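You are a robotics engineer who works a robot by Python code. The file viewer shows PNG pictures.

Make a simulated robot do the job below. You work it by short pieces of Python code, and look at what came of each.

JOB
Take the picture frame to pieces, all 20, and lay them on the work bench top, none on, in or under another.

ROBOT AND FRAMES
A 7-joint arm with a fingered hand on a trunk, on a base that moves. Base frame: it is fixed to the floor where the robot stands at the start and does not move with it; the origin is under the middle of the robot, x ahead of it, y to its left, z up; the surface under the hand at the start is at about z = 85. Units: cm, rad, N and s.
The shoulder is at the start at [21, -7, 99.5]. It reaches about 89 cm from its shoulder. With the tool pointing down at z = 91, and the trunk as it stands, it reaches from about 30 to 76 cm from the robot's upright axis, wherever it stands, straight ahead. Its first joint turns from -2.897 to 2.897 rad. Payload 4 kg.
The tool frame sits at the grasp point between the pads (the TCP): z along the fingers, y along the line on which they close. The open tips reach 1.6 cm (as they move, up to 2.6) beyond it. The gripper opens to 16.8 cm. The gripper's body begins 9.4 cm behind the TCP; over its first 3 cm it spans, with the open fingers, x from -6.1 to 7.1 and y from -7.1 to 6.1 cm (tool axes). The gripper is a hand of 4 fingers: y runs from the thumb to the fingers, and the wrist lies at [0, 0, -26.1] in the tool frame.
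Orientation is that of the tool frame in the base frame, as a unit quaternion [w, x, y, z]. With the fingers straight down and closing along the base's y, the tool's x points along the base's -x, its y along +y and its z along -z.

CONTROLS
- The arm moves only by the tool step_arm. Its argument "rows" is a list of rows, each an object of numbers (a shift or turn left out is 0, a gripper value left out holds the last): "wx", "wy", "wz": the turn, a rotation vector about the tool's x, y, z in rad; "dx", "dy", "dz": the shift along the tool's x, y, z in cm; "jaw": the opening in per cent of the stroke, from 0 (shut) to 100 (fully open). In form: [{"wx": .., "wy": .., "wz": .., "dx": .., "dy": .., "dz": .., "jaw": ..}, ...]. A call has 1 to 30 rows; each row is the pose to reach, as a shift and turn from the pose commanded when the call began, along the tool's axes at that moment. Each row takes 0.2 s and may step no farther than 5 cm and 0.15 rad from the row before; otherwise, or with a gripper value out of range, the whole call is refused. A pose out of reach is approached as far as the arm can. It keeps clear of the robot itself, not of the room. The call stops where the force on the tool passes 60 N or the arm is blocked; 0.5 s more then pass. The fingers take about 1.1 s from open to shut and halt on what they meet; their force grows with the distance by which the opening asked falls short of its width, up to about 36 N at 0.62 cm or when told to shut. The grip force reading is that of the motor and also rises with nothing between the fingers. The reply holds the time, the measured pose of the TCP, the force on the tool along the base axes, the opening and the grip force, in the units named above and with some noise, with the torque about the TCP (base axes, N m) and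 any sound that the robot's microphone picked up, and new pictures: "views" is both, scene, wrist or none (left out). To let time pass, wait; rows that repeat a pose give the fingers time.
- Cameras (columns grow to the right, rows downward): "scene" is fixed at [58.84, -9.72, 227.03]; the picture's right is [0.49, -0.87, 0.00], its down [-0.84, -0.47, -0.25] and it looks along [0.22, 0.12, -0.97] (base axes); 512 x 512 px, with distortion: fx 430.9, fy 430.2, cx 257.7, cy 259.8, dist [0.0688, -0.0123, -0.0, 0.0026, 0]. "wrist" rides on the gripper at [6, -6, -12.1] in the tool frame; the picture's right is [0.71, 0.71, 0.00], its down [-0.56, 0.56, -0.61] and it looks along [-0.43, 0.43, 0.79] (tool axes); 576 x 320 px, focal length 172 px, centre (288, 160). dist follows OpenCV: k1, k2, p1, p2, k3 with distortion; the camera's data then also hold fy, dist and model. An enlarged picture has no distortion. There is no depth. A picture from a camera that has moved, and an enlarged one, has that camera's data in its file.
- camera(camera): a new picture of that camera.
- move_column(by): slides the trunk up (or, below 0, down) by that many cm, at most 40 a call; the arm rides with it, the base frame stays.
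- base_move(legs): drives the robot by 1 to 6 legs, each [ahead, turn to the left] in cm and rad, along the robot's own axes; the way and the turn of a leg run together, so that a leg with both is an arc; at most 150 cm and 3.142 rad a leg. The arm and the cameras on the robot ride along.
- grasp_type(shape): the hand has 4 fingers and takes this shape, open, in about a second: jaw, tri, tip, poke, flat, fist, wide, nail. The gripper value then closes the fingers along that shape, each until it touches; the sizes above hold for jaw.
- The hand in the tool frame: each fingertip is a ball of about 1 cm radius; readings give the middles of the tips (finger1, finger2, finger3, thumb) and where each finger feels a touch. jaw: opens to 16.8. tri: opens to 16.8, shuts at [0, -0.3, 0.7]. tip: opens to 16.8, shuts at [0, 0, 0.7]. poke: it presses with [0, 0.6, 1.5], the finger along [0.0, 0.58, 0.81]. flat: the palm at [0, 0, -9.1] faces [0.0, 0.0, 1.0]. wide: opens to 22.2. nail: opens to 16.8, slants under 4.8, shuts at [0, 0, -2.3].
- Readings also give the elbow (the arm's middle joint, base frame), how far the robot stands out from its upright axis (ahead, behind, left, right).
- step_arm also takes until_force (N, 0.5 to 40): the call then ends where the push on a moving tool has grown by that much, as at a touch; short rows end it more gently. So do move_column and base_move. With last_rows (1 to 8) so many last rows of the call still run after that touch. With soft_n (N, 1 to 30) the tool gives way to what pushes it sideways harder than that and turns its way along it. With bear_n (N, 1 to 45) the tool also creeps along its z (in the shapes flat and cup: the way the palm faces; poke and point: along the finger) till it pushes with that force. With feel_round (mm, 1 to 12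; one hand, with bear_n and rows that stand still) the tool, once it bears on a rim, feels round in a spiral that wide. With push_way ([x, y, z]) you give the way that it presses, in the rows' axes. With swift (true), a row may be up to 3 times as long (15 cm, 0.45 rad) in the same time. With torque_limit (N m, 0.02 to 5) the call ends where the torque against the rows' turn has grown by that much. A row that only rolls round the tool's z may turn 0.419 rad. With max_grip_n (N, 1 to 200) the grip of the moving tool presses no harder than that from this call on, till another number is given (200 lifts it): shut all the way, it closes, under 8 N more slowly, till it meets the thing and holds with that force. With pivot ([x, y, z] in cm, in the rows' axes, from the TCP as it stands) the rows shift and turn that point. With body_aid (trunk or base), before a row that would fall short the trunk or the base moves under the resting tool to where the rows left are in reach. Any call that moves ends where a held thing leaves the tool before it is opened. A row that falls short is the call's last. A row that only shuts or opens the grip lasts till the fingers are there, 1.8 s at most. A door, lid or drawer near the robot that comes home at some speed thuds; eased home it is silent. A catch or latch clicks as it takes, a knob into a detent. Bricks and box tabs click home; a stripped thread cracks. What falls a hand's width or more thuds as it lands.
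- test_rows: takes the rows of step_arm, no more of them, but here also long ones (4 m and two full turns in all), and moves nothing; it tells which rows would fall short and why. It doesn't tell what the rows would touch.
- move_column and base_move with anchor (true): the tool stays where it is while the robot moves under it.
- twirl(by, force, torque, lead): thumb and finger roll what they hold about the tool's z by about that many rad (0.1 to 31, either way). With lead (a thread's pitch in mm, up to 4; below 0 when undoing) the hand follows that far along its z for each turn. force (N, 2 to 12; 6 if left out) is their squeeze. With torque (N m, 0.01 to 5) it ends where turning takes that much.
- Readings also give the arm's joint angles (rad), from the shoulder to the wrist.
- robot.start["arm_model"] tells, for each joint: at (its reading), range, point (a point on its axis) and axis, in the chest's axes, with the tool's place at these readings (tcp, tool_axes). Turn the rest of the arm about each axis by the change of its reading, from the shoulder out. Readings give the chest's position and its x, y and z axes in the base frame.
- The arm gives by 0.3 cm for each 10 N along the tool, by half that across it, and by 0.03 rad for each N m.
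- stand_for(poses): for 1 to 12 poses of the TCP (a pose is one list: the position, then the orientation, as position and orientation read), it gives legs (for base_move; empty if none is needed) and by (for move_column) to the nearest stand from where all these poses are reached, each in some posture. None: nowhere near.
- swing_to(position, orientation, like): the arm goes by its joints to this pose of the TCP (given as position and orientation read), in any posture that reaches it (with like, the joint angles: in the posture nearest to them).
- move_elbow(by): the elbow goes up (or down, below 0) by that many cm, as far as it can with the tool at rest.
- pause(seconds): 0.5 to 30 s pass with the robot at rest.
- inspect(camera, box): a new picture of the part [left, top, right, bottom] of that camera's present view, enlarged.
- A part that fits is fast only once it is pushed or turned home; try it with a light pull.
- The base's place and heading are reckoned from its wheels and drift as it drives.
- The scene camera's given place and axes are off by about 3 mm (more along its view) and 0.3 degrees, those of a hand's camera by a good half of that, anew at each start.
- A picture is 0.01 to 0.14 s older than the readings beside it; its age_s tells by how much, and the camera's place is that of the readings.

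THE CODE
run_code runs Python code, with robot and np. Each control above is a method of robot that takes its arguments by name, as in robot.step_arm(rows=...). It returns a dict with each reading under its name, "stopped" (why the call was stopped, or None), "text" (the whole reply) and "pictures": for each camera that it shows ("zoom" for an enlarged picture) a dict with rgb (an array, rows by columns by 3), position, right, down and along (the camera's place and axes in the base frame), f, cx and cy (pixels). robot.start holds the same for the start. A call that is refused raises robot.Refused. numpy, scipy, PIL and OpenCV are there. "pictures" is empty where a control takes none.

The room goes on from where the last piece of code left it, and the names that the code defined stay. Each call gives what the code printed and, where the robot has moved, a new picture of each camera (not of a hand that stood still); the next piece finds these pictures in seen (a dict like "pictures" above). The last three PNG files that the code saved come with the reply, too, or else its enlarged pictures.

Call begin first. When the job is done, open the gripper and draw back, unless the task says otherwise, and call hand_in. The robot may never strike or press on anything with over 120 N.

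Request:
begin()

```text
The code runs in /workdir/runs/start0.
t: 0.0
position: [47.05, -12.88, 115.45]
orientation: [0.0, 0.001, 1.0, 0.0]
force: [0.0, 0.2, 0.1]
wrist_torque: [-0.01, -0.01, -0.01]
gripper_width: 16.8
grasp_force: 0.2
shape: jaw
fingertips: [[9.29, -0.06, 0.71], [0.02, 9.29, 0.66], [-9.3, -0.07, 0.7], [0.0, -9.33, 0.69]]
joint angles: [0.438, -0.215, -0.183, 1.618, 0.0, 1.707, -1.794]
elbow: [19.79, -6.73, 133.76]
trunk travel left (down, up): [-55.9, 3.1]
robot x, y, heading: [-0.21, -0.01, 0.003]
stands out: [57.5, 25.5, 26.7, 26.7]
chest position: [0.01, 0.02, 107.52]
chest axes: [[1.0, 0.0, 0.0], [0.0, 1.0, 0.0], [0.0, 0.0, 1.0]]
at 0 s; pictures: scene, wrist
```

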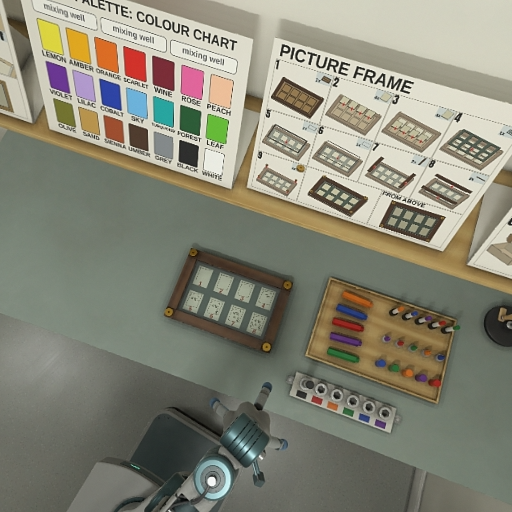

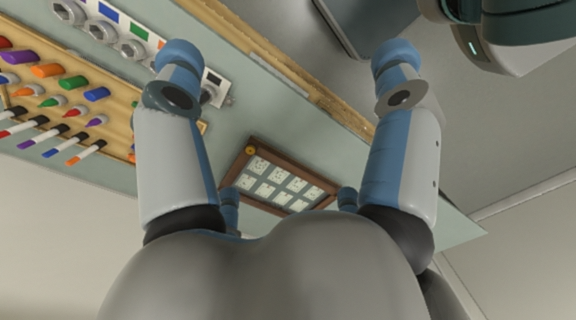

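```python
from PIL import Image
import json
def save(p,name):
    Image.fromarray(np.asarray(p['rgb']).astype(np.uint8)).save(name)
r=robot.inspect(camera='scene',box=[245,30,512,260]); save(r['pictures']['zoom'],'a.png'); print(r['text'])
print({k:(v if k!='rgb' else v.shape) for k,v in r['pictures']['zoom'].items()})
r=robot.inspect(camera='scene',box=[155,225,305,375]); save(r['pictures']['zoom'],'b.png')
print({k:v for k,v in robot.start.items() if k not in ('pictures','text')})
print({c:{k:(v if k!='rgb' else v.shape) for k,v in p.items()} for c,p in robot.start['pictures'].items()})
```

```text
1.96 times; it has an f, cx and cy of its own
{'position': array([ 58.84,  -9.72, 227.03]), 'right': array([ 0.4883, -0.8727,  0.    ]), 'down': array([-0.8443, -0.4724, -0.2531]), 'along': array([ 0.2209,  0.1236, -0.9674]), 'f': 846.2, 'cx': 25.1, 'cy': 477.7, 'age_s': 0.109, 'rgb': (512, 512, 3)}
{'stopped': None, 't': 0.0, 'position': [47.05, -12.88, 115.45], 'orientation': [0.0, 0.001, 1.0, 0.0], 'force': [0.0, 0.2, 0.1], 'wrist_torque': [-0.01, -0.01, -0.01], 'gripper_width': 16.8, 'grasp_force': 0.2, 'shape': 'jaw', 'fingertips': [[9.29, -0.06, 0.71], [0.02, 9.29, 0.66], [-9.3, -0.07, 0.7], [0.0, -9.33, 0.69]], 'joint angles': [0.438, -0.215, -0.183, 1.618, 0.0, 1.707, -1.794], 'elbow': [19.79, -6.73, 133.76], 'trunk travel left (down, up)': [-55.9, 3.1], 'robot x, y, heading': [-0.21, -0.01, 0.003], 'stands out': [57.5, 25.5, 26.7, 26.7], 'chest position': [0.01, 0.02, 107.52], 'chest axes': [[1.0, 0.0, 0.0], [0.0, 1.0, 0.0], [0.0, 0.0, 1.0]], 'arm_model': {'at': [0.43773, -0.2145, -0.18343, 1.6174, -0.00052, 1.70763, -1.79367], 'range': [[-2.86234, 2.86234], [-2.35619, 2.35619], [-1.46608, 2.05949], [0.03491, 2.56563], [-1.46608, 1.46608], [-2.00713, 2.00713], [-3.00197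, 3.00197]], 'point': [[6.0, 0.0, -15.97], [21.03, -7.04, -7.97], [21.03, -7.04, 0.01], [19.81, -6.76, 26.45], [39.77, -11.29, 32.9], [47.01, -12.93, 33.92], [47.01, -12.93, 26.92]], 'axis': [[0.0, 0.0, -1.0], [0.0, 0.0, -1.0], [0.2214, 0.9752, 0.0], [0.2214, 0.9752, 0.0], [0.133, -0.0302, -0.9907], [0.221, 0.9753, 0.0], [0.0, 0.0, -1.0]], 'slides': [False, False, False, False, False, False, False], 'tcp': [47.0, -12.93, 7.84], 'tool_axes': [[-1.0, 0.0, 0.0], [0.0, 1.0, 0.0], [0.0, 0.0, -1.0]]}}
{'scene': {'position': array([ 58.84,  -9.72, 227.03]), 'right': array([ 0.4883, -0.8727,  0.    ]), 'down': array([-0.8443, -0.4724, -0.2531]), 'along': array([ 0.2209,  0.1236, -0.9674]), 'f': 430.9, 'cx': 257.7, 'cy': 259.8, 'fy': 430.2, 'dist': array([ 0.0688, -0.0123, -0.    ,  0.0026,  0.    ]), 'model': 'radial', 'age_s': 0.109, 'rgb': (512, 512, 3)}, 'wrist': {'position': array([ 41.11, -18.91, 127.5 ]), 'right': array([-7.068e-01,  7.074e-01, -5.000e-04]), 'down': array([0.5578, 0.5578, 0.6146]), 'along': array([ 0.4351,  0.4342, -0.7888]), 'f': 172.4, 'cx': 288.0, 'cy': 160.0, 'age_s': 0.096, 'rgb': (320, 576, 3)}}
at 0 s; pictures: a.png, b.png
```

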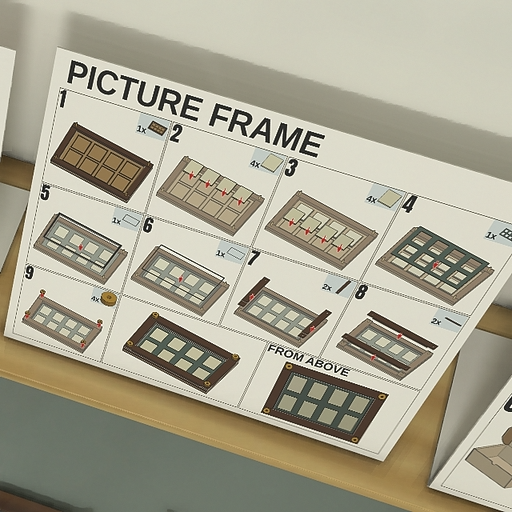

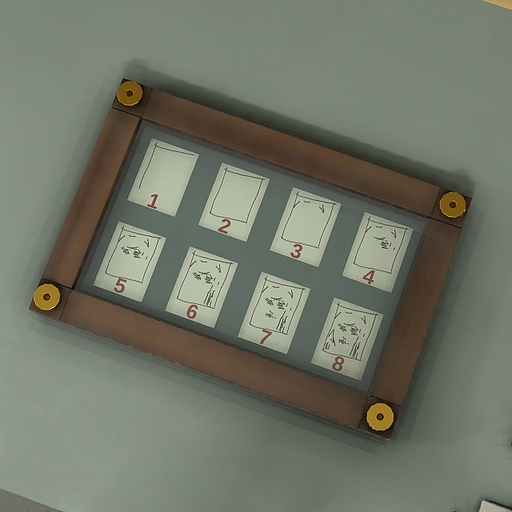

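```python
def zoom(box,name,cam='scene',up=1):
    r=robot.inspect(camera=cam,box=box); p=r['pictures']['zoom']
    im=Image.fromarray(np.asarray(p['rgb']).astype(np.uint8))
    if up!=1: im=im.resize((int(im.width*up),int(im.height*up)),Image.LANCZOS)
    im.save(name); return p
zoom([265,55,390,150],'a.png',up=2)
zoom([375,85,512,180],'b.png',up=2)
zoom([250,105,375,220],'c.png',up=2)
```

```text
at 0 s; pictures: a.png, b.png, c.png
```

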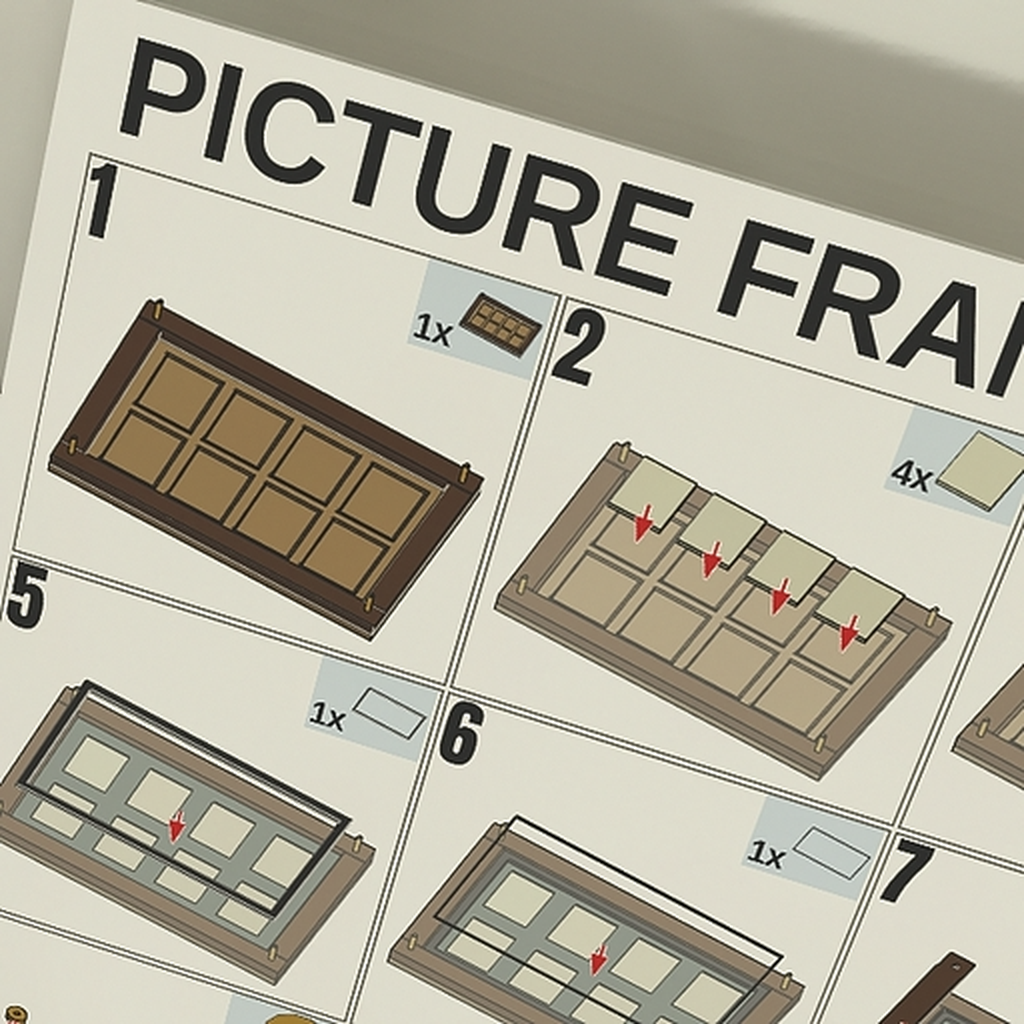

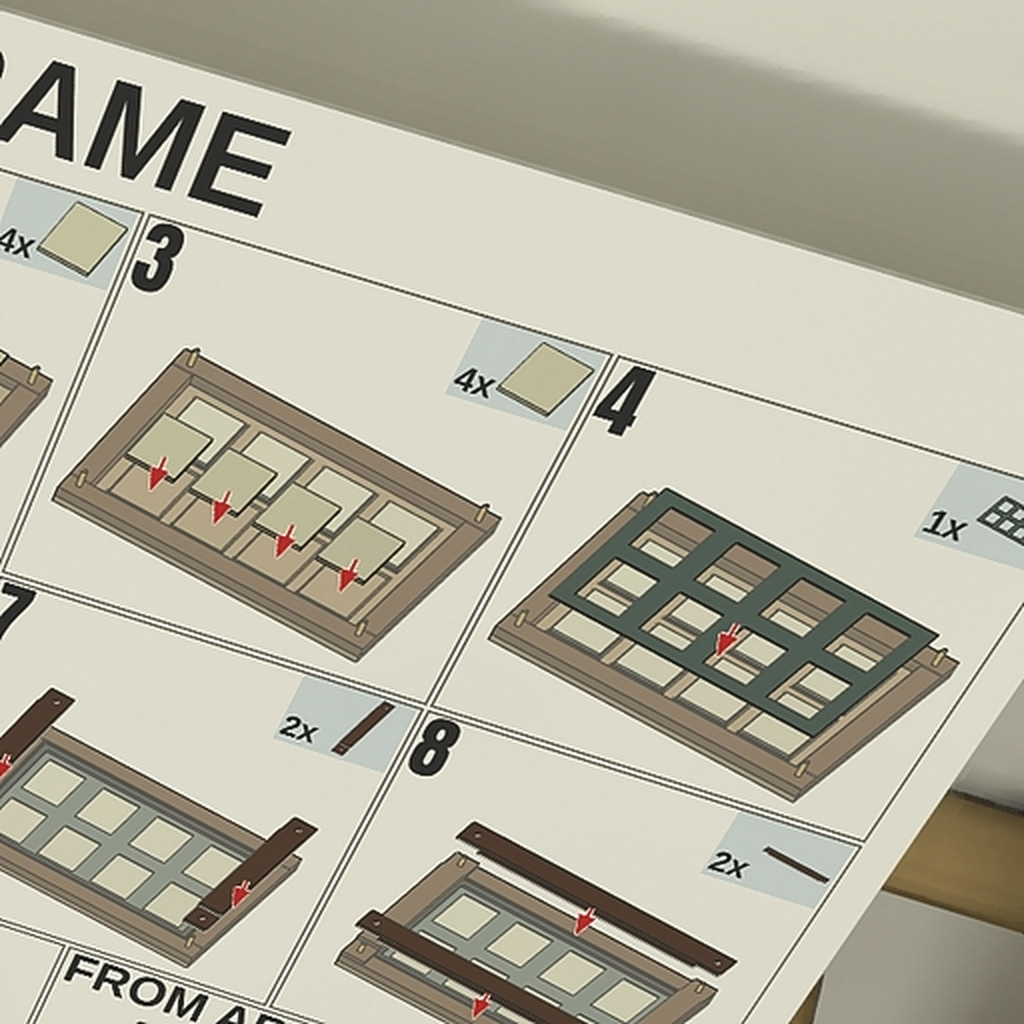

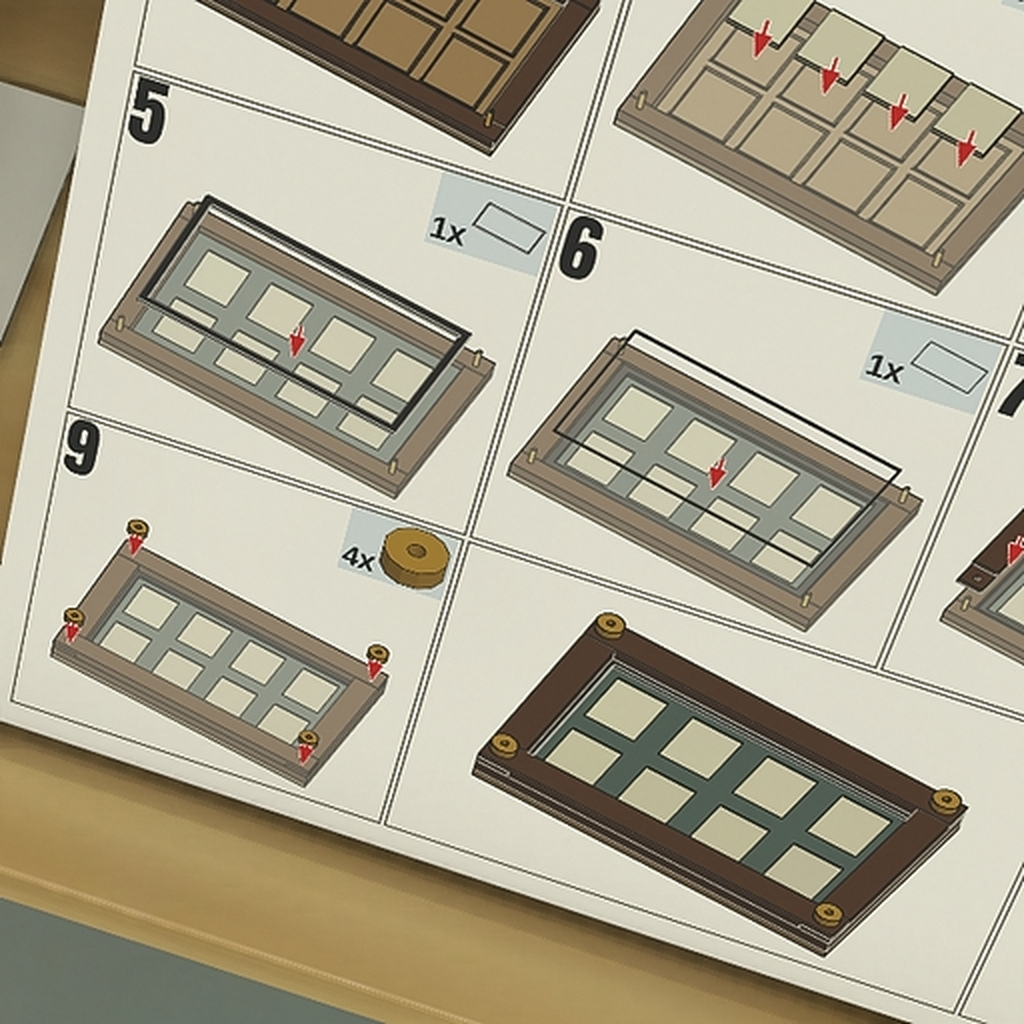

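```python
zoom([266,66,332,126],'a.png',up=2)
zoom([300,165,372,225],'b.png',up=2)
zoom([362,148,422,200],'c.png',up=2)
```

```text
at 0 s; pictures: a.png, b.png, c.png
```

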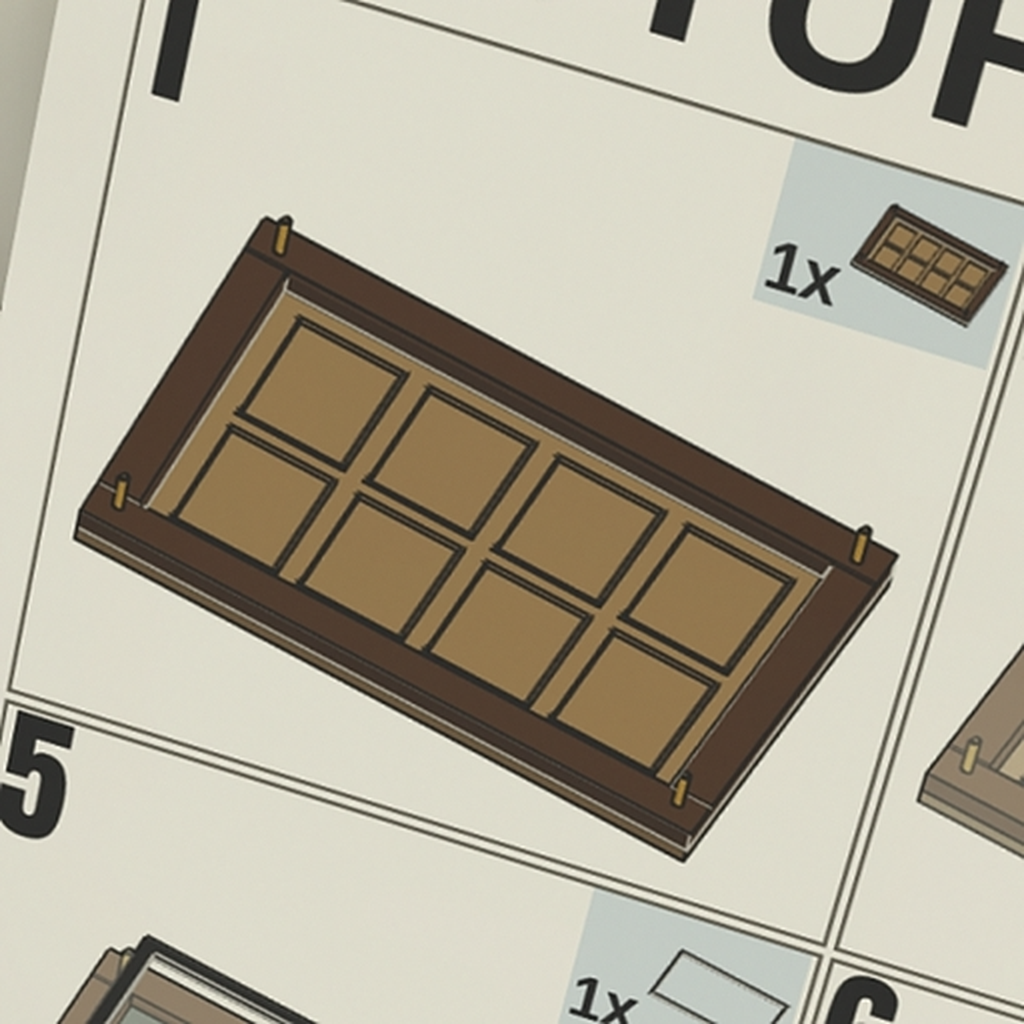

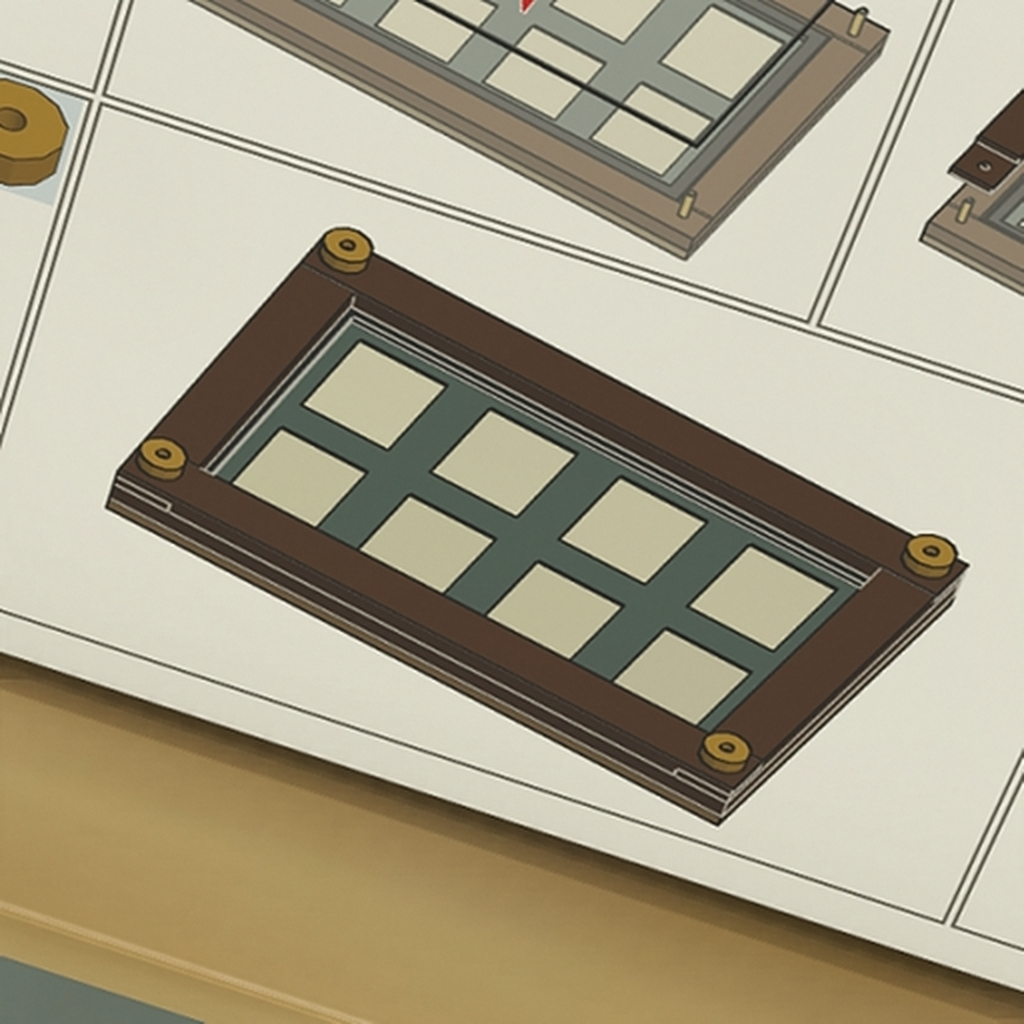

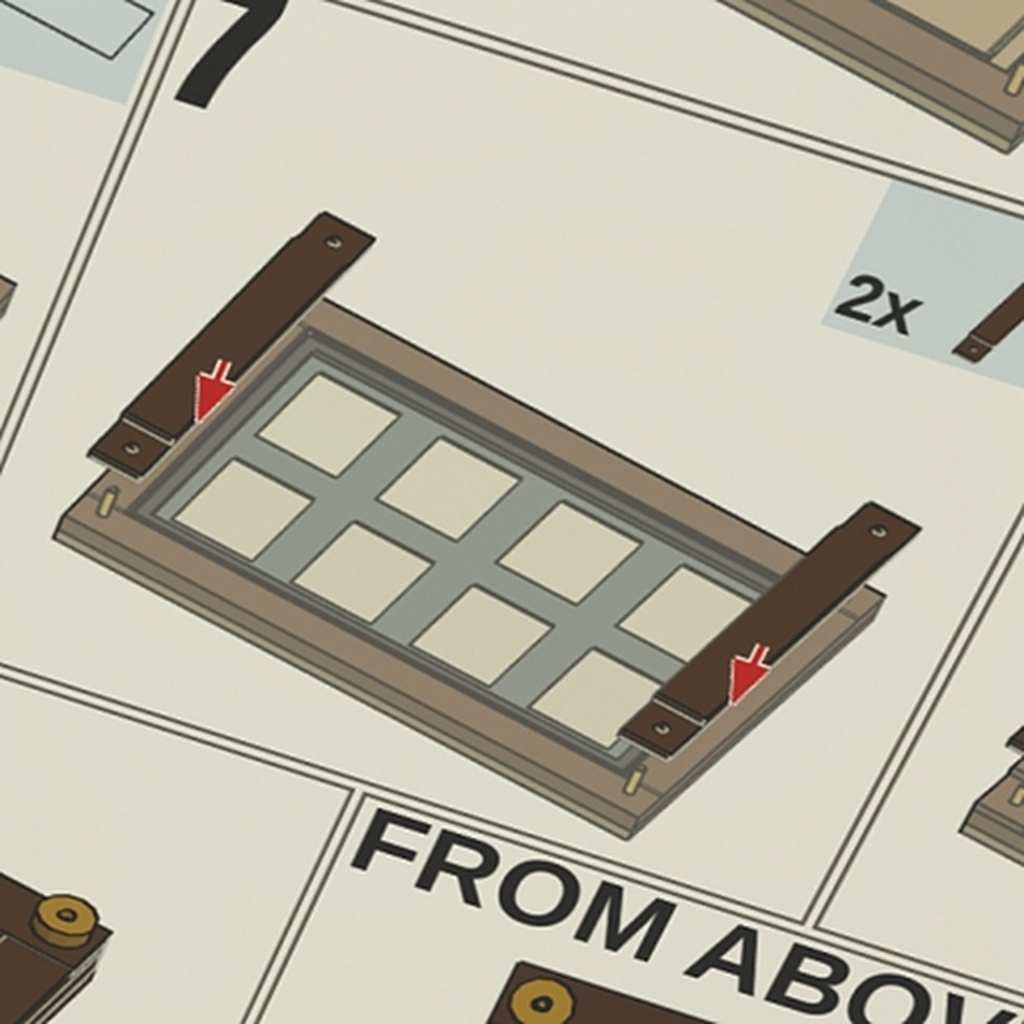

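```python
import cv2
pa=zoom([160,240,240,320],'a.png',up=2)
pb=zoom([220,275,300,355],'b.png',up=2)
def ray(p,u,v):
    x=(u-p['cx'])/p['f']; y=(v-p['cy'])/p.get('fy',p['f'])
    if 'dist' in p:
        K=np.array([[p['f'],0,p['cx']],[0,p.get('fy',p['f']),p['cy']],[0,0,1]])
        x,y=cv2.undistortPoints(np.array([[[u,v]]],float),K,np.array(p['dist'],float))[0,0]
    d=np.array(p['along'])+x*np.array(p['right'])+y*np.array(p['down'])
    return np.array(p['position'],float),d/np.linalg.norm(d)
def hit(p,u,v,z):
    o,d=ray(p,u,v); return o+d*(z-o[2])/d[2]
def proj(p,P):
    P=np.asarray(P,float); q=P-np.array(p['position'])
    z=q@np.array(p['along']); x=q@np.array(p['right'])/z; y=q@np.array(p['down'])/z
    if 'dist' in p:
        k1,k2,p1,p2,k3=p['dist']; r2=x*x+y*y; k=1+k1*r2+k2*r2**2+k3*r2**3
        x,y=x*k+2*p1*x*y+p2*(r2+2*x*x), y*k+p1*(r2+2*y*y)+2*p2*x*y
    return np.stack([p['cx']+p['f']*x,p['cy']+p.get('fy',p['f'])*y],-1)
from PIL import ImageDraw
def ortho(p,x0,x1,y0,y1,z,s,name=None,grid=10):
    # up = +x, left=+y
    xs=x1-(np.arange(int((x1-x0)*s))+.5)/s; ys=y1-(np.arange(int((y1-y0)*s))+.5)/s
    X,Y=np.meshgrid(xs,ys,indexing='ij')
    uv=proj(p,np.stack([X,Y,np.full_like(X,z)],-1)).astype(np.float32)
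    im=cv2.remap(np.asarray(p['rgb']).astype(np.uint8),uv[...,0],uv[...,1],cv2.INTER_CUBIC)
    I=Image.fromarray(im); d=ImageDraw.Draw(I,'RGBA')
    if grid:
        for x in np.arange(np.ceil(x0/grid)*grid,x1,grid):
            d.line([(0,(x1-x)*s),(I.width,(x1-x)*s)],fill=(255,0,0,70)); d.text((2,(x1-x)*s),'%g'%x,fill=(255,255,0))
        for y in np.arange(np.ceil(y0/grid)*grid,y1,grid):
            d.line([((y1-y)*s,0),((y1-y)*s,I.height)],fill=(255,0,0,70)); d.text(((y1-y)*s+2,2),'%g'%y,fill=(255,255,0))
    if name: I.save(name)
    return I
p=robot.camera(camera='scene')['pictures']['scene']
ortho(p,20,150,-80,110,85,6,'c.png')
```

```text
at 0 s; pictures: a.png, b.png, c.png
```

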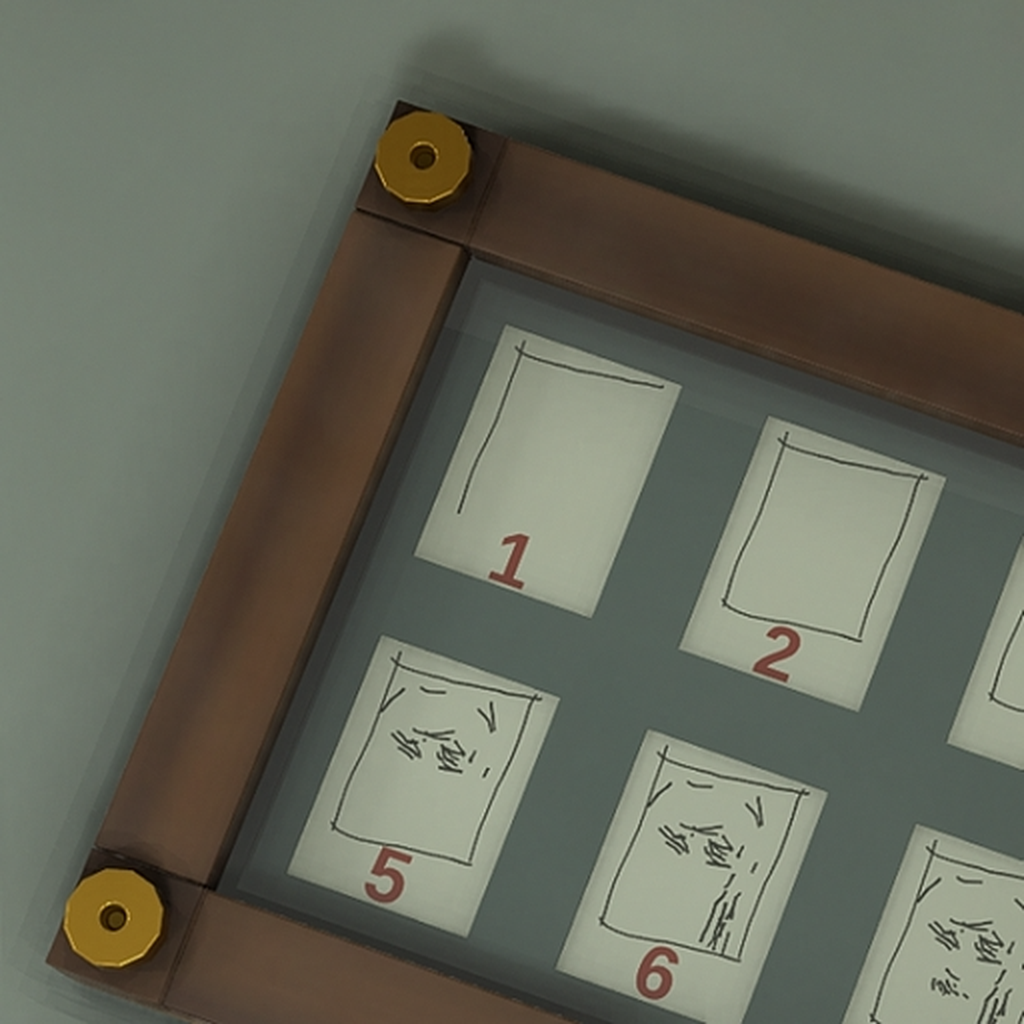

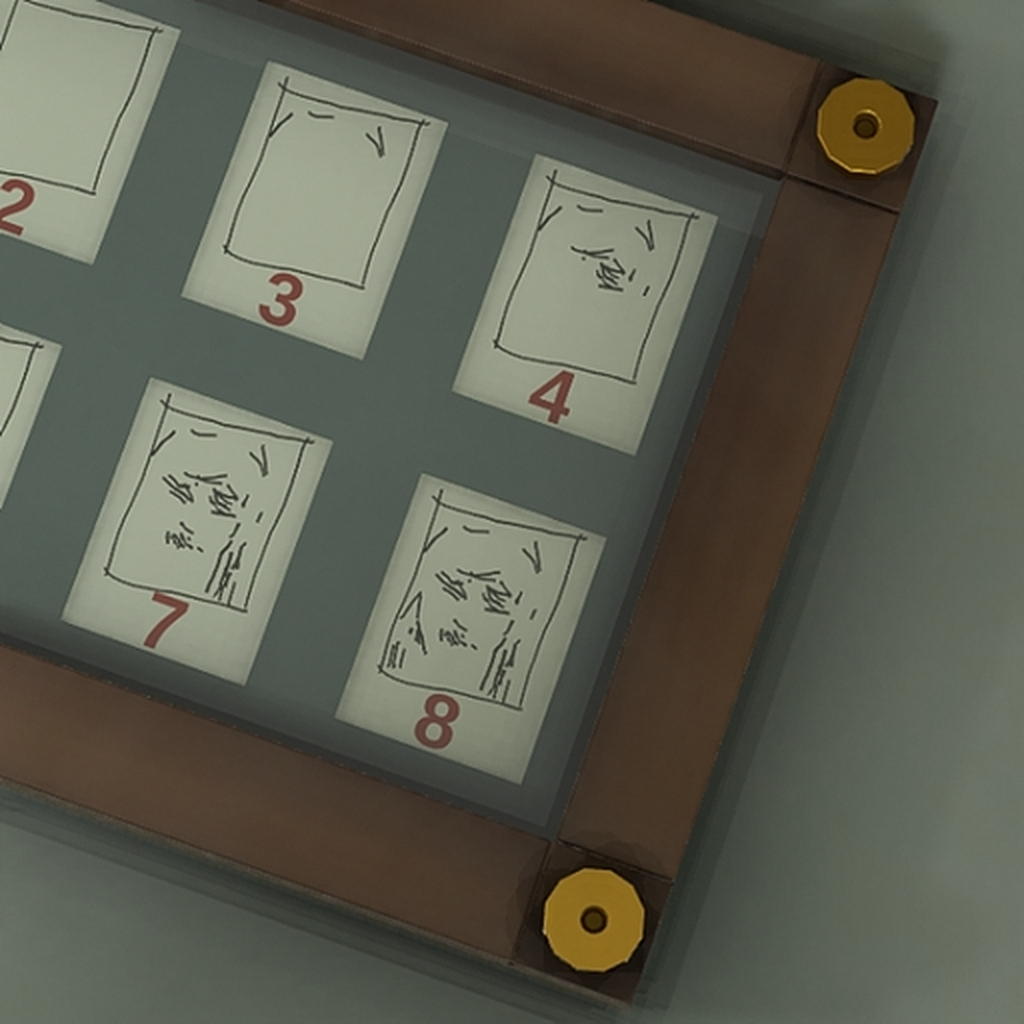

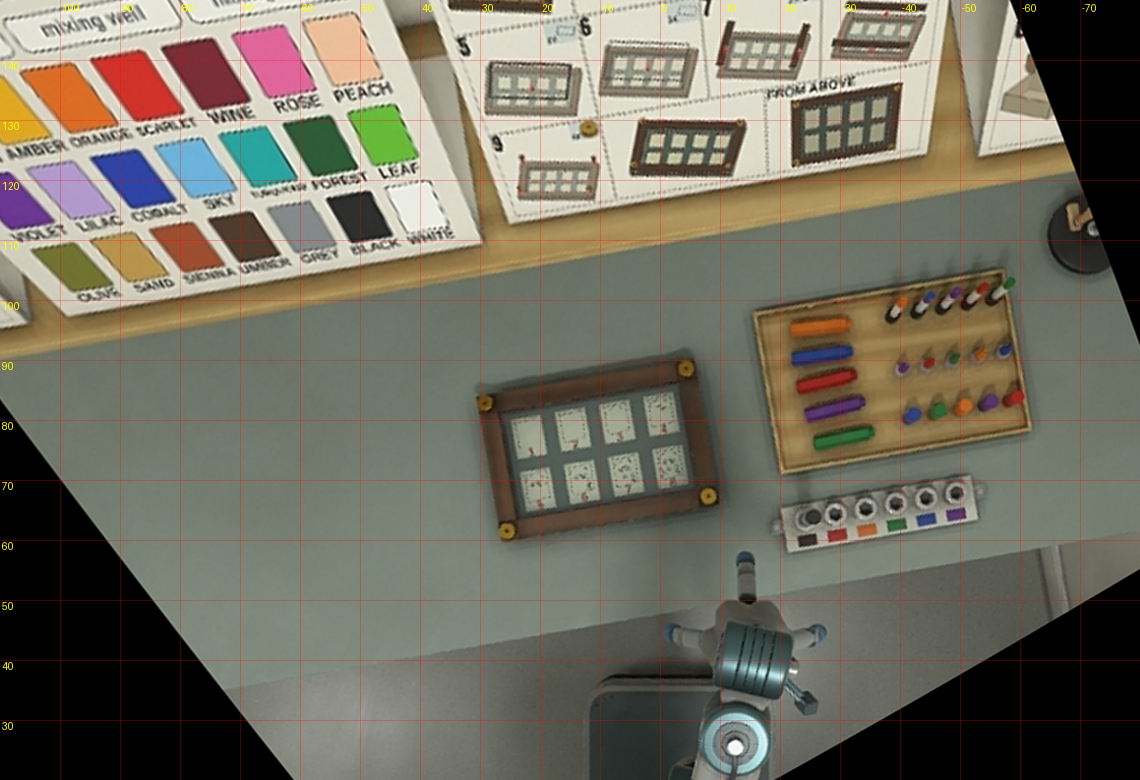

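```python
zoom([258,112,318,170],'a.png',up=2)
zoom([308,128,368,188],'b.png',up=2)
zoom([440,118,506,176],'c.png',up=2)
for p_,pts in ((pa,[(423,157),(114,917)]),(pb,[(866,127),(594,919)])):
    for u,v in pts: print(hit(p_,u/2-.25,v/2-.25,88).round(2))
```

```text
[82.32 28.22 88.  ]
[61.45 24.63 88.  ]
[87.96 -4.67 88.  ]
[67.09 -8.24 88.  ]
at 0 s; pictures: a.png, b.png, c.png
```

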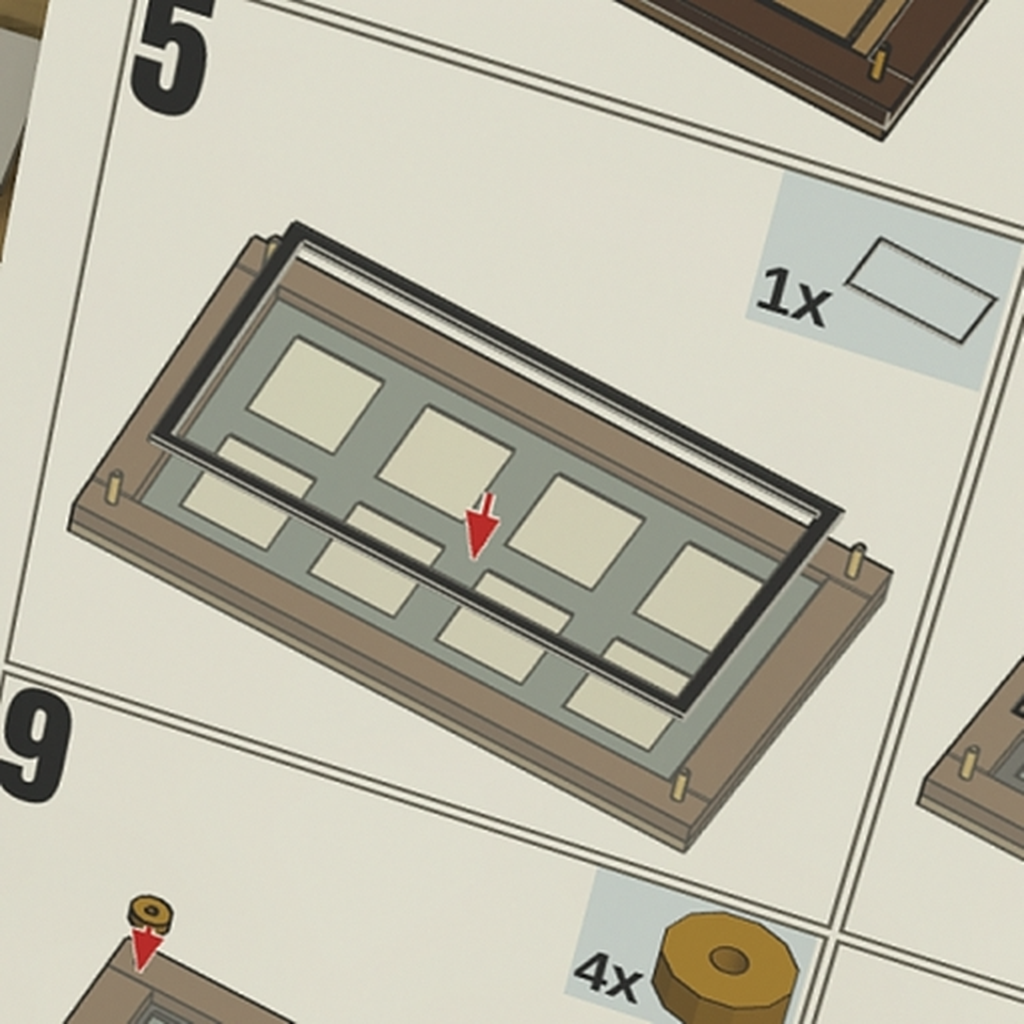

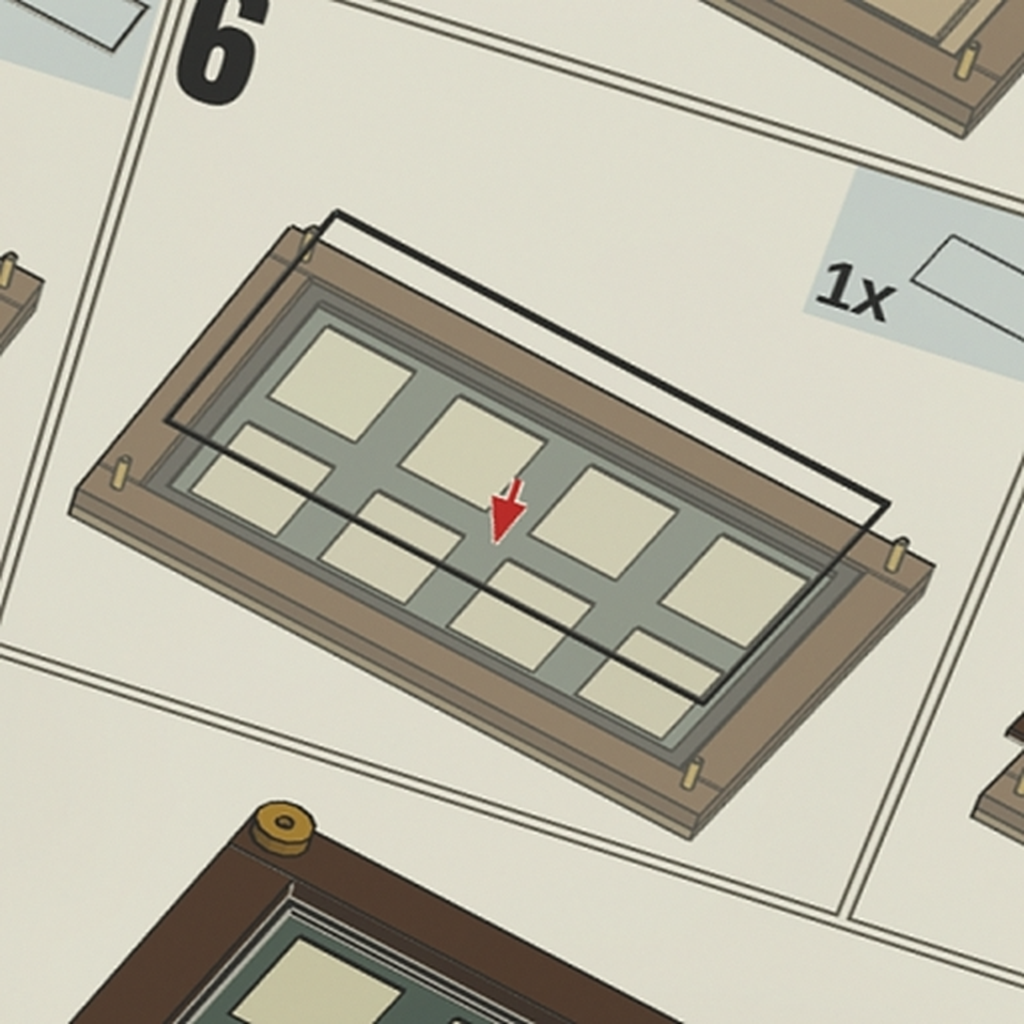

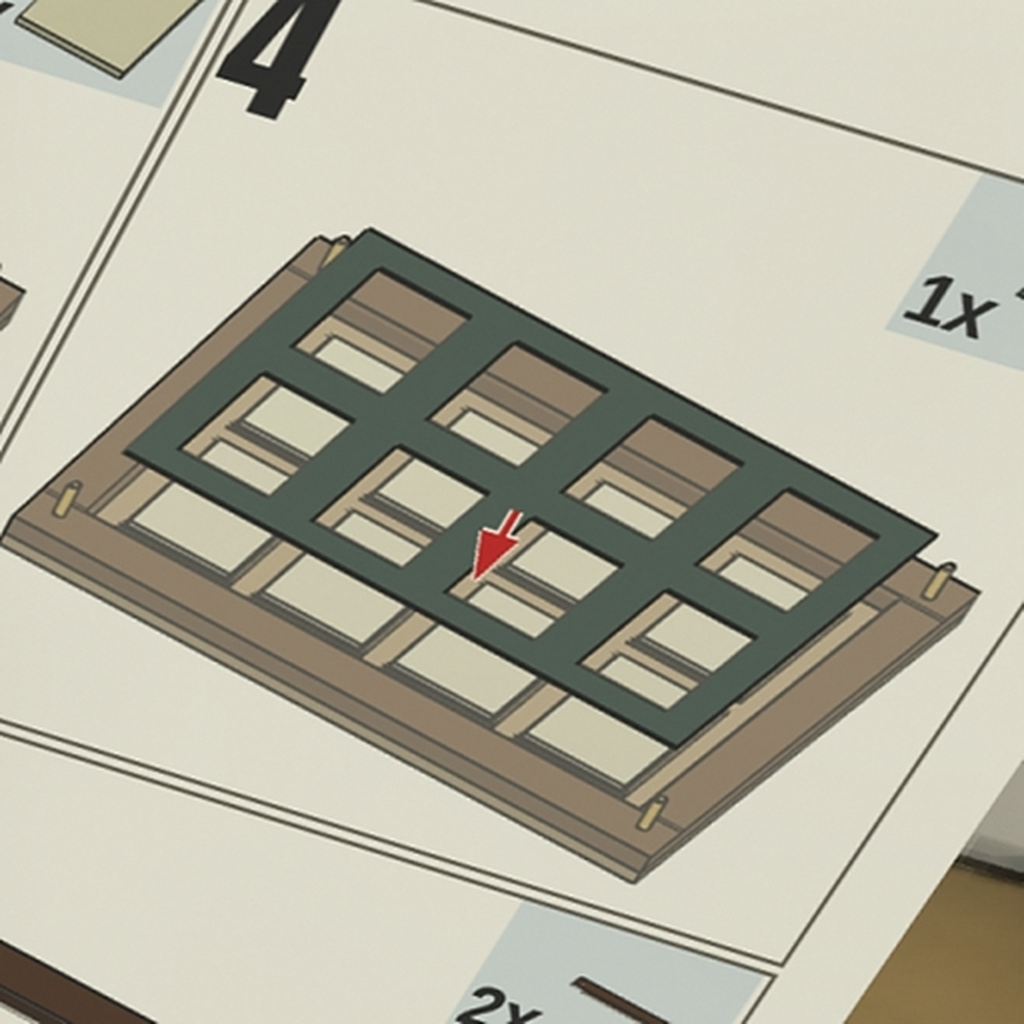

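```python
import time
from scipy.spatial.transform import Rotation as Rot, Slerp
TH=np.arctan2(3.58,20.87); print(TH)
U=np.array([np.cos(TH),np.sin(TH),0]); V=np.array([-np.sin(TH),np.cos(TH),0]); Z=np.array([0,0,1.])
B=np.stack([U,V,Z],1)
def W(u,v,z): return B@np.array([u,v,z],float)
def toB(P): return B.T@np.asarray(P,float)
S={'r':robot.start}
def q2R(q): return Rot.from_quat([q[1],q[2],q[3],q[0]]).as_matrix()
def R2q(R):
    q=Rot.from_matrix(R).as_quat(); return [float(q[3]),float(q[0]),float(q[1]),float(q[2])]
def upd(r):
    if 'position' in r: S['r']=r
    return r
def pose():
    r=S['r']; return np.array(r['position'],float),q2R(r['orientation'])
def brief(r=None,tag=''):
    r=r or S['r']; P,R=np.array(r['position']),q2R(r['orientation'])
    Rb=B.T@R
    extra=[k+': '+str(r[k]) for k in r if k not in ('stopped','t','position','orientation','force','wrist_torque','gripper_width','grasp_force','shape','fingertips','joint angles','elbow','trunk travel left (down, up)','robot x, y, heading','stands out','chest position','chest axes','text','pictures','arm_model')]
    print(tag,'t',r['t'],'uvz',toB(P).round(2),'y_ax',Rb[:,1].round(3),'z_ax',Rb[:,2].round(3),'F',toB(r['force']).round(1),'w',r['gripper_width'],'g',r['grasp_force'],'STOP:'+str(r['stopped']) if r['stopped'] else '',extra if extra else '')
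def orthoB(p,u0,u1,v0,v1,z,s,name=None,grid=10):
    us=u1-(np.arange(int((u1-u0)*s))+.5)/s; vs=v1-(np.arange(int((v1-v0)*s))+.5)/s
    X,Y=np.meshgrid(us,vs,indexing='ij')
    PP=np.stack([X,Y,np.full_like(X,z)],-1)@B.T
    uv=proj(p,PP).astype(np.float32)
    behind=((PP-np.array(p['position']))@np.array(p['along']))<=0
    uv[behind]=-100
    im=cv2.remap(np.asarray(p['rgb']).astype(np.uint8),uv[...,0],uv[...,1],cv2.INTER_CUBIC)
    I=Image.fromarray(im); d=ImageDraw.Draw(I,'RGBA')
    if grid:
        for x in np.arange(np.ceil(u0/grid)*grid,u1,grid):
            d.line([(0,(u1-x)*s),(I.width,(u1-x)*s)],fill=(255,0,0,50)); d.text((2,(u1-x)*s),'%g'%x,fill=(255,255,0))
        for y in np.arange(np.ceil(v0/grid)*grid,v1,grid):
            d.line([((v1-y)*s,0),((v1-y)*s,I.height)],fill=(255,0,0,50)); d.text(((v1-y)*s+2,2),'%g'%y,fill=(255,255,0))
    if name: I.save(name)
    return I
p0=robot.camera(camera='scene')['pictures']['scene']
for p_,pts in ((pa,[(423,157),(114,917)]),(pb,[(866,127),(594,919)])):
    for u,v in pts: print(toB(hit(p_,u/2-.25,v/2-.25,88)).round(2))
r=upd(robot.move_column(by=3)); brief()
r=upd(robot.base_move(legs=[[0,0.45],[14,0],[0,TH-0.453]])); print(r['text'])
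orthoB(r['pictures']['scene'],20,120,-80,120,85,6,'c.png')
```

```text
0.1698846668502532
[85.9 13.9 88. ]
[64.73 13.89 88.  ]
[ 85.9  -19.48  88.  ]
[ 64.73 -19.46  88.  ]
 t 1.0 uvz [ 44.07 -20.65 118.35] y_ax [0.171 0.985 0.   ] z_ax [ 0.  0. -1.] F [-0.2  0.2 -0.2] w 16.8 g 0.0  
t: 4.8
position: [60.87, 1.18, 118.49]
orientation: [0.0, -0.084, 0.996, 0.0]
force: [0.3, 0.1, 0.4]
wrist_torque: [-0.03, -0.02, 0.01]
gripper_width: 16.8
grasp_force: 0.1
shape: jaw
fingertips: [[9.29, -0.06, 0.71], [0.02, 9.29, 0.66], [-9.3, -0.07, 0.7], [0.0, -9.33, 0.69]]
joint angles: [0.438, -0.215, -0.182, 1.614, -0.002, 1.71, -1.792]
elbow: [33.16, 2.76, 136.93]
trunk travel left (down, up): [-58.9, 0.1]
robot x, y, heading: [12.5, 5.82, 0.168]
stands out: [57.5, 25.9, 26.7, 26.7]
chest position: [12.44, 6.14, 110.46]
chest axes: [[0.9862, 0.1658, 0.0002], [-0.1658, 0.9862, 0.0001], [-0.0001, -0.0002, 1.0]]
at 5 s; pictures: scene, wrist, c.png
```

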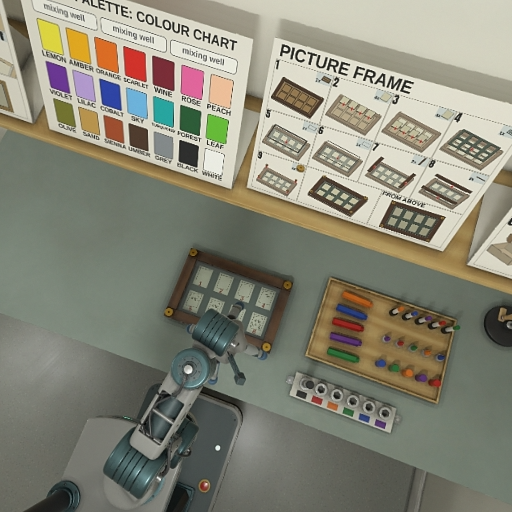

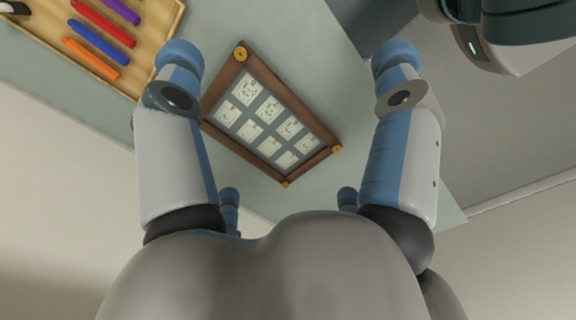

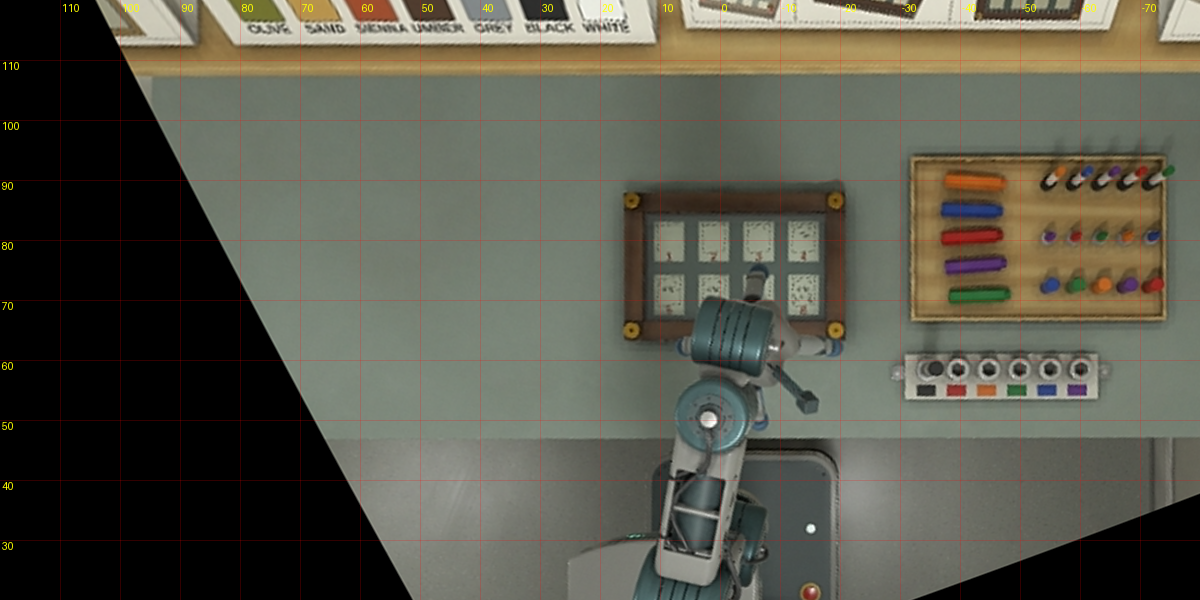

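```python
def Rdown(yaw=0.0):
    # tool y along bench V turned by yaw (about +z); fingers down
    y=np.cos(yaw)*V-np.sin(yaw)*U; z=-Z; x=np.cross(y,z)
    return np.stack([x,y,z],1)
def row_for(P0,R0,P,R,jaw=None):
    d=R0.T@(P-P0); w=Rot.from_matrix(R0.T@R).as_rotvec()
    row=dict(dx=float(d[0]),dy=float(d[1]),dz=float(d[2]),wx=float(w[0]),wy=float(w[1]),wz=float(w[2]))
    if jaw is not None: row['jaw']=float(jaw)
    return row
def path(P0,R0,P,R,step=3.0,rstep=0.12):
    w=Rot.from_matrix(R0.T@R).as_rotvec()
    n=int(max(1,np.ceil(np.linalg.norm(P-P0)/step),np.ceil(np.linalg.norm(w)/rstep)))
    return [(P0+(P-P0)*i/n,R0@Rot.from_rotvec(w*i/n).as_matrix()) for i in range(1,n+1)]
def goto(uvz=None,R=None,step=3.0,rstep=0.12,jaw=None,fix=True,quiet=False,**kw):
    P0,R0=pose(); P=P0 if uvz is None else W(*uvz); R=R0 if R is None else R
    pts=path(P0,R0,P,R,step,rstep)
    while pts:
        ch,pts=pts[:28],pts[28:]
        Pc,Rc=pose()
        rows=[row_for(Pc,Rc,p,r,jaw) for p,r in ch]
        r=upd(robot.step_arm(rows=rows,**kw))
        if r['stopped']: 
            brief(); return r
    if fix:
        Pc,Rc=pose()
        e=np.linalg.norm(P-Pc); a=np.linalg.norm(Rot.from_matrix(Rc.T@R).as_rotvec())
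        if (e>0.08 or a>0.006) and e<1.5 and a<0.1: r=upd(robot.step_arm(rows=[row_for(Pc,Rc,P,R)]))
    if not quiet: brief()
    return r
def rel(d,n=1,jaw=None,quiet=False,hold=0,**kw):
    # shift in bench axes in n rows
    P0,R0=pose(); D=W(*d)
    rows=[row_for(P0,R0,P0+D*i/n,R0,jaw) for i in range(1,n+1)]
    rows+= [rows[-1]]*hold
    r=upd(robot.step_arm(rows=rows,**kw))
    if not quiet: brief()
    return r
def jaw(pc,n=1,quiet=False,**kw):
    r=upd(robot.step_arm(rows=[dict(jaw=float(pc))]*n,**kw))
    if not quiet: brief(); print(r['fingertips'])
    return r
def wz(box=[0,0,576,320],name='w.png',up=1): return zoom(box,name,'wrist',up)
r=upd(robot.grasp_type(shape='nail')); print(r['text'])
for pc in (60,40,28,20,10,0):
    jaw(pc)
    if pc==28: wz([188,0,388,200],'a.png',2)
    if pc==0: wz([188,0,388,200],'b.png',2)
```

```text
t: 5.7
position: [60.89, 1.2, 118.48]
orientation: [0.0, -0.084, 0.996, 0.0]
force: [0.0, 0.4, 0.2]
wrist_torque: [-0.02, -0.02, 0.0]
gripper_width: 16.8
grasp_force: 0.0
shape: nail
fingertips: [[12.21, -0.02, -1.12], [0.02, 9.29, 0.66], [-12.16, -0.04, -1.08], [0.0, -9.33, 0.69]]
joint angles: [0.438, -0.215, -0.182, 1.614, 0.0, 1.71, -1.794]
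elbow: [33.16, 2.76, 136.93]
trunk travel left (down, up): [-58.9, 0.1]
robot x, y, heading: [12.5, 5.82, 0.17]
stands out: [60.5, 25.8, 26.7, 26.7]
chest position: [12.45, 6.16, 110.46]
chest axes: [[0.9861, 0.1661, 0.0], [-0.1661, 0.9861, 0.0], [0.0, 0.0, 1.0]]
 t 7.7 uvz [ 60.21  -9.12 118.48] y_ax [0.002 1.    0.   ] z_ax [ 0.  0. -1.] F [0.2 0.7 0.4] w 9.99 g 0.0  ['mean force: [0.0, -0.09, 0.09]', "joints allow a turn about the tool's z of: [5.236, -1.396]"]
[[12.34, 0.02, -1.33], [-0.08, 6.06, 0.7], [-12.37, -0.02, -1.24], [-0.06, -5.98, 0.61]]
 t 9.1 uvz [ 60.21  -9.12 118.48] y_ax [0.002 1.    0.   ] z_ax [ 0.  0. -1.] F [0.4 0.6 0. ] w 6.79 g 0.1  ['mean force: [0.13, 0.09, -0.06]', "joints allow a turn about the tool's z of: [5.236, -1.396]"]
[[12.32, -0.08, -1.31], [0.04, 4.1, 0.08], [-12.26, 0.03, -1.18], [0.0, -4.26, 0.02]]
 t 10.5 uvz [ 60.21  -9.12 118.48] y_ax [0.002 1.    0.   ] z_ax [ 0.  0. -1.] F [-0.  -0.1  0.1] w 4.72 g 0.0  ['mean force: [0.02, -0.15, 0.06]', "joints allow a turn about the tool's z of: [5.236, -1.396]"]
[[12.38, 0.01, -1.22], [0.04, 3.37, -2.27], [-12.42, 0.0, -1.23], [-0.08, -3.28, -2.21]]
 t 11.4 uvz [ 60.21  -9.12 118.48] y_ax [0.002 1.    0.   ] z_ax [ 0.  0. -1.] F [ 0.1  0.5 -0.6] w 3.08 g 0.1  ['mean force: [0.32, 0.01, 0.13]', "joints allow a turn about the tool's z of: [5.236, -1.396]"]
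[[11.96, 0.01, -1.05], [-0.03, 2.09, -2.84], [-12.05, 0.03, -1.04], [-0.04, -2.39, -2.55]]
 t 12.7 uvz [ 60.21  -9.12 118.48] y_ax [0.002 1.    0.   ] z_ax [ 0.  0. -1.] F [ 0.   0.7 -0.1] w 1.72 g 0.1  ['mean force: [-0.27, -0.21, 0.04]', "joints allow a turn about the tool's z of: [5.236, -1.396]"]
[[12.38, 0.04, -1.15], [0.01, 1.75, -2.35], [-12.39, -0.01, -1.22], [-0.04, -1.88, -2.37]]
 t 14.1 uvz [ 60.21  -9.12 118.48] y_ax [0.002 1.    0.   ] z_ax [ 0.  0. -1.] F [-0.1  1.   1.4] w 0.02 g 36.3  ['mean force: [-0.06, 0.13, 0.0]', "joints allow a turn about the tool's z of: [5.236, -1.396]"]
[[11.78, 0.05, -0.64], [-0.02, 0.69, -2.46], [-11.77, -0.07, -0.75], [0.0, -0.53, -2.54]]
at 14 s; pictures: scene, wrist, a.png, b.png
```

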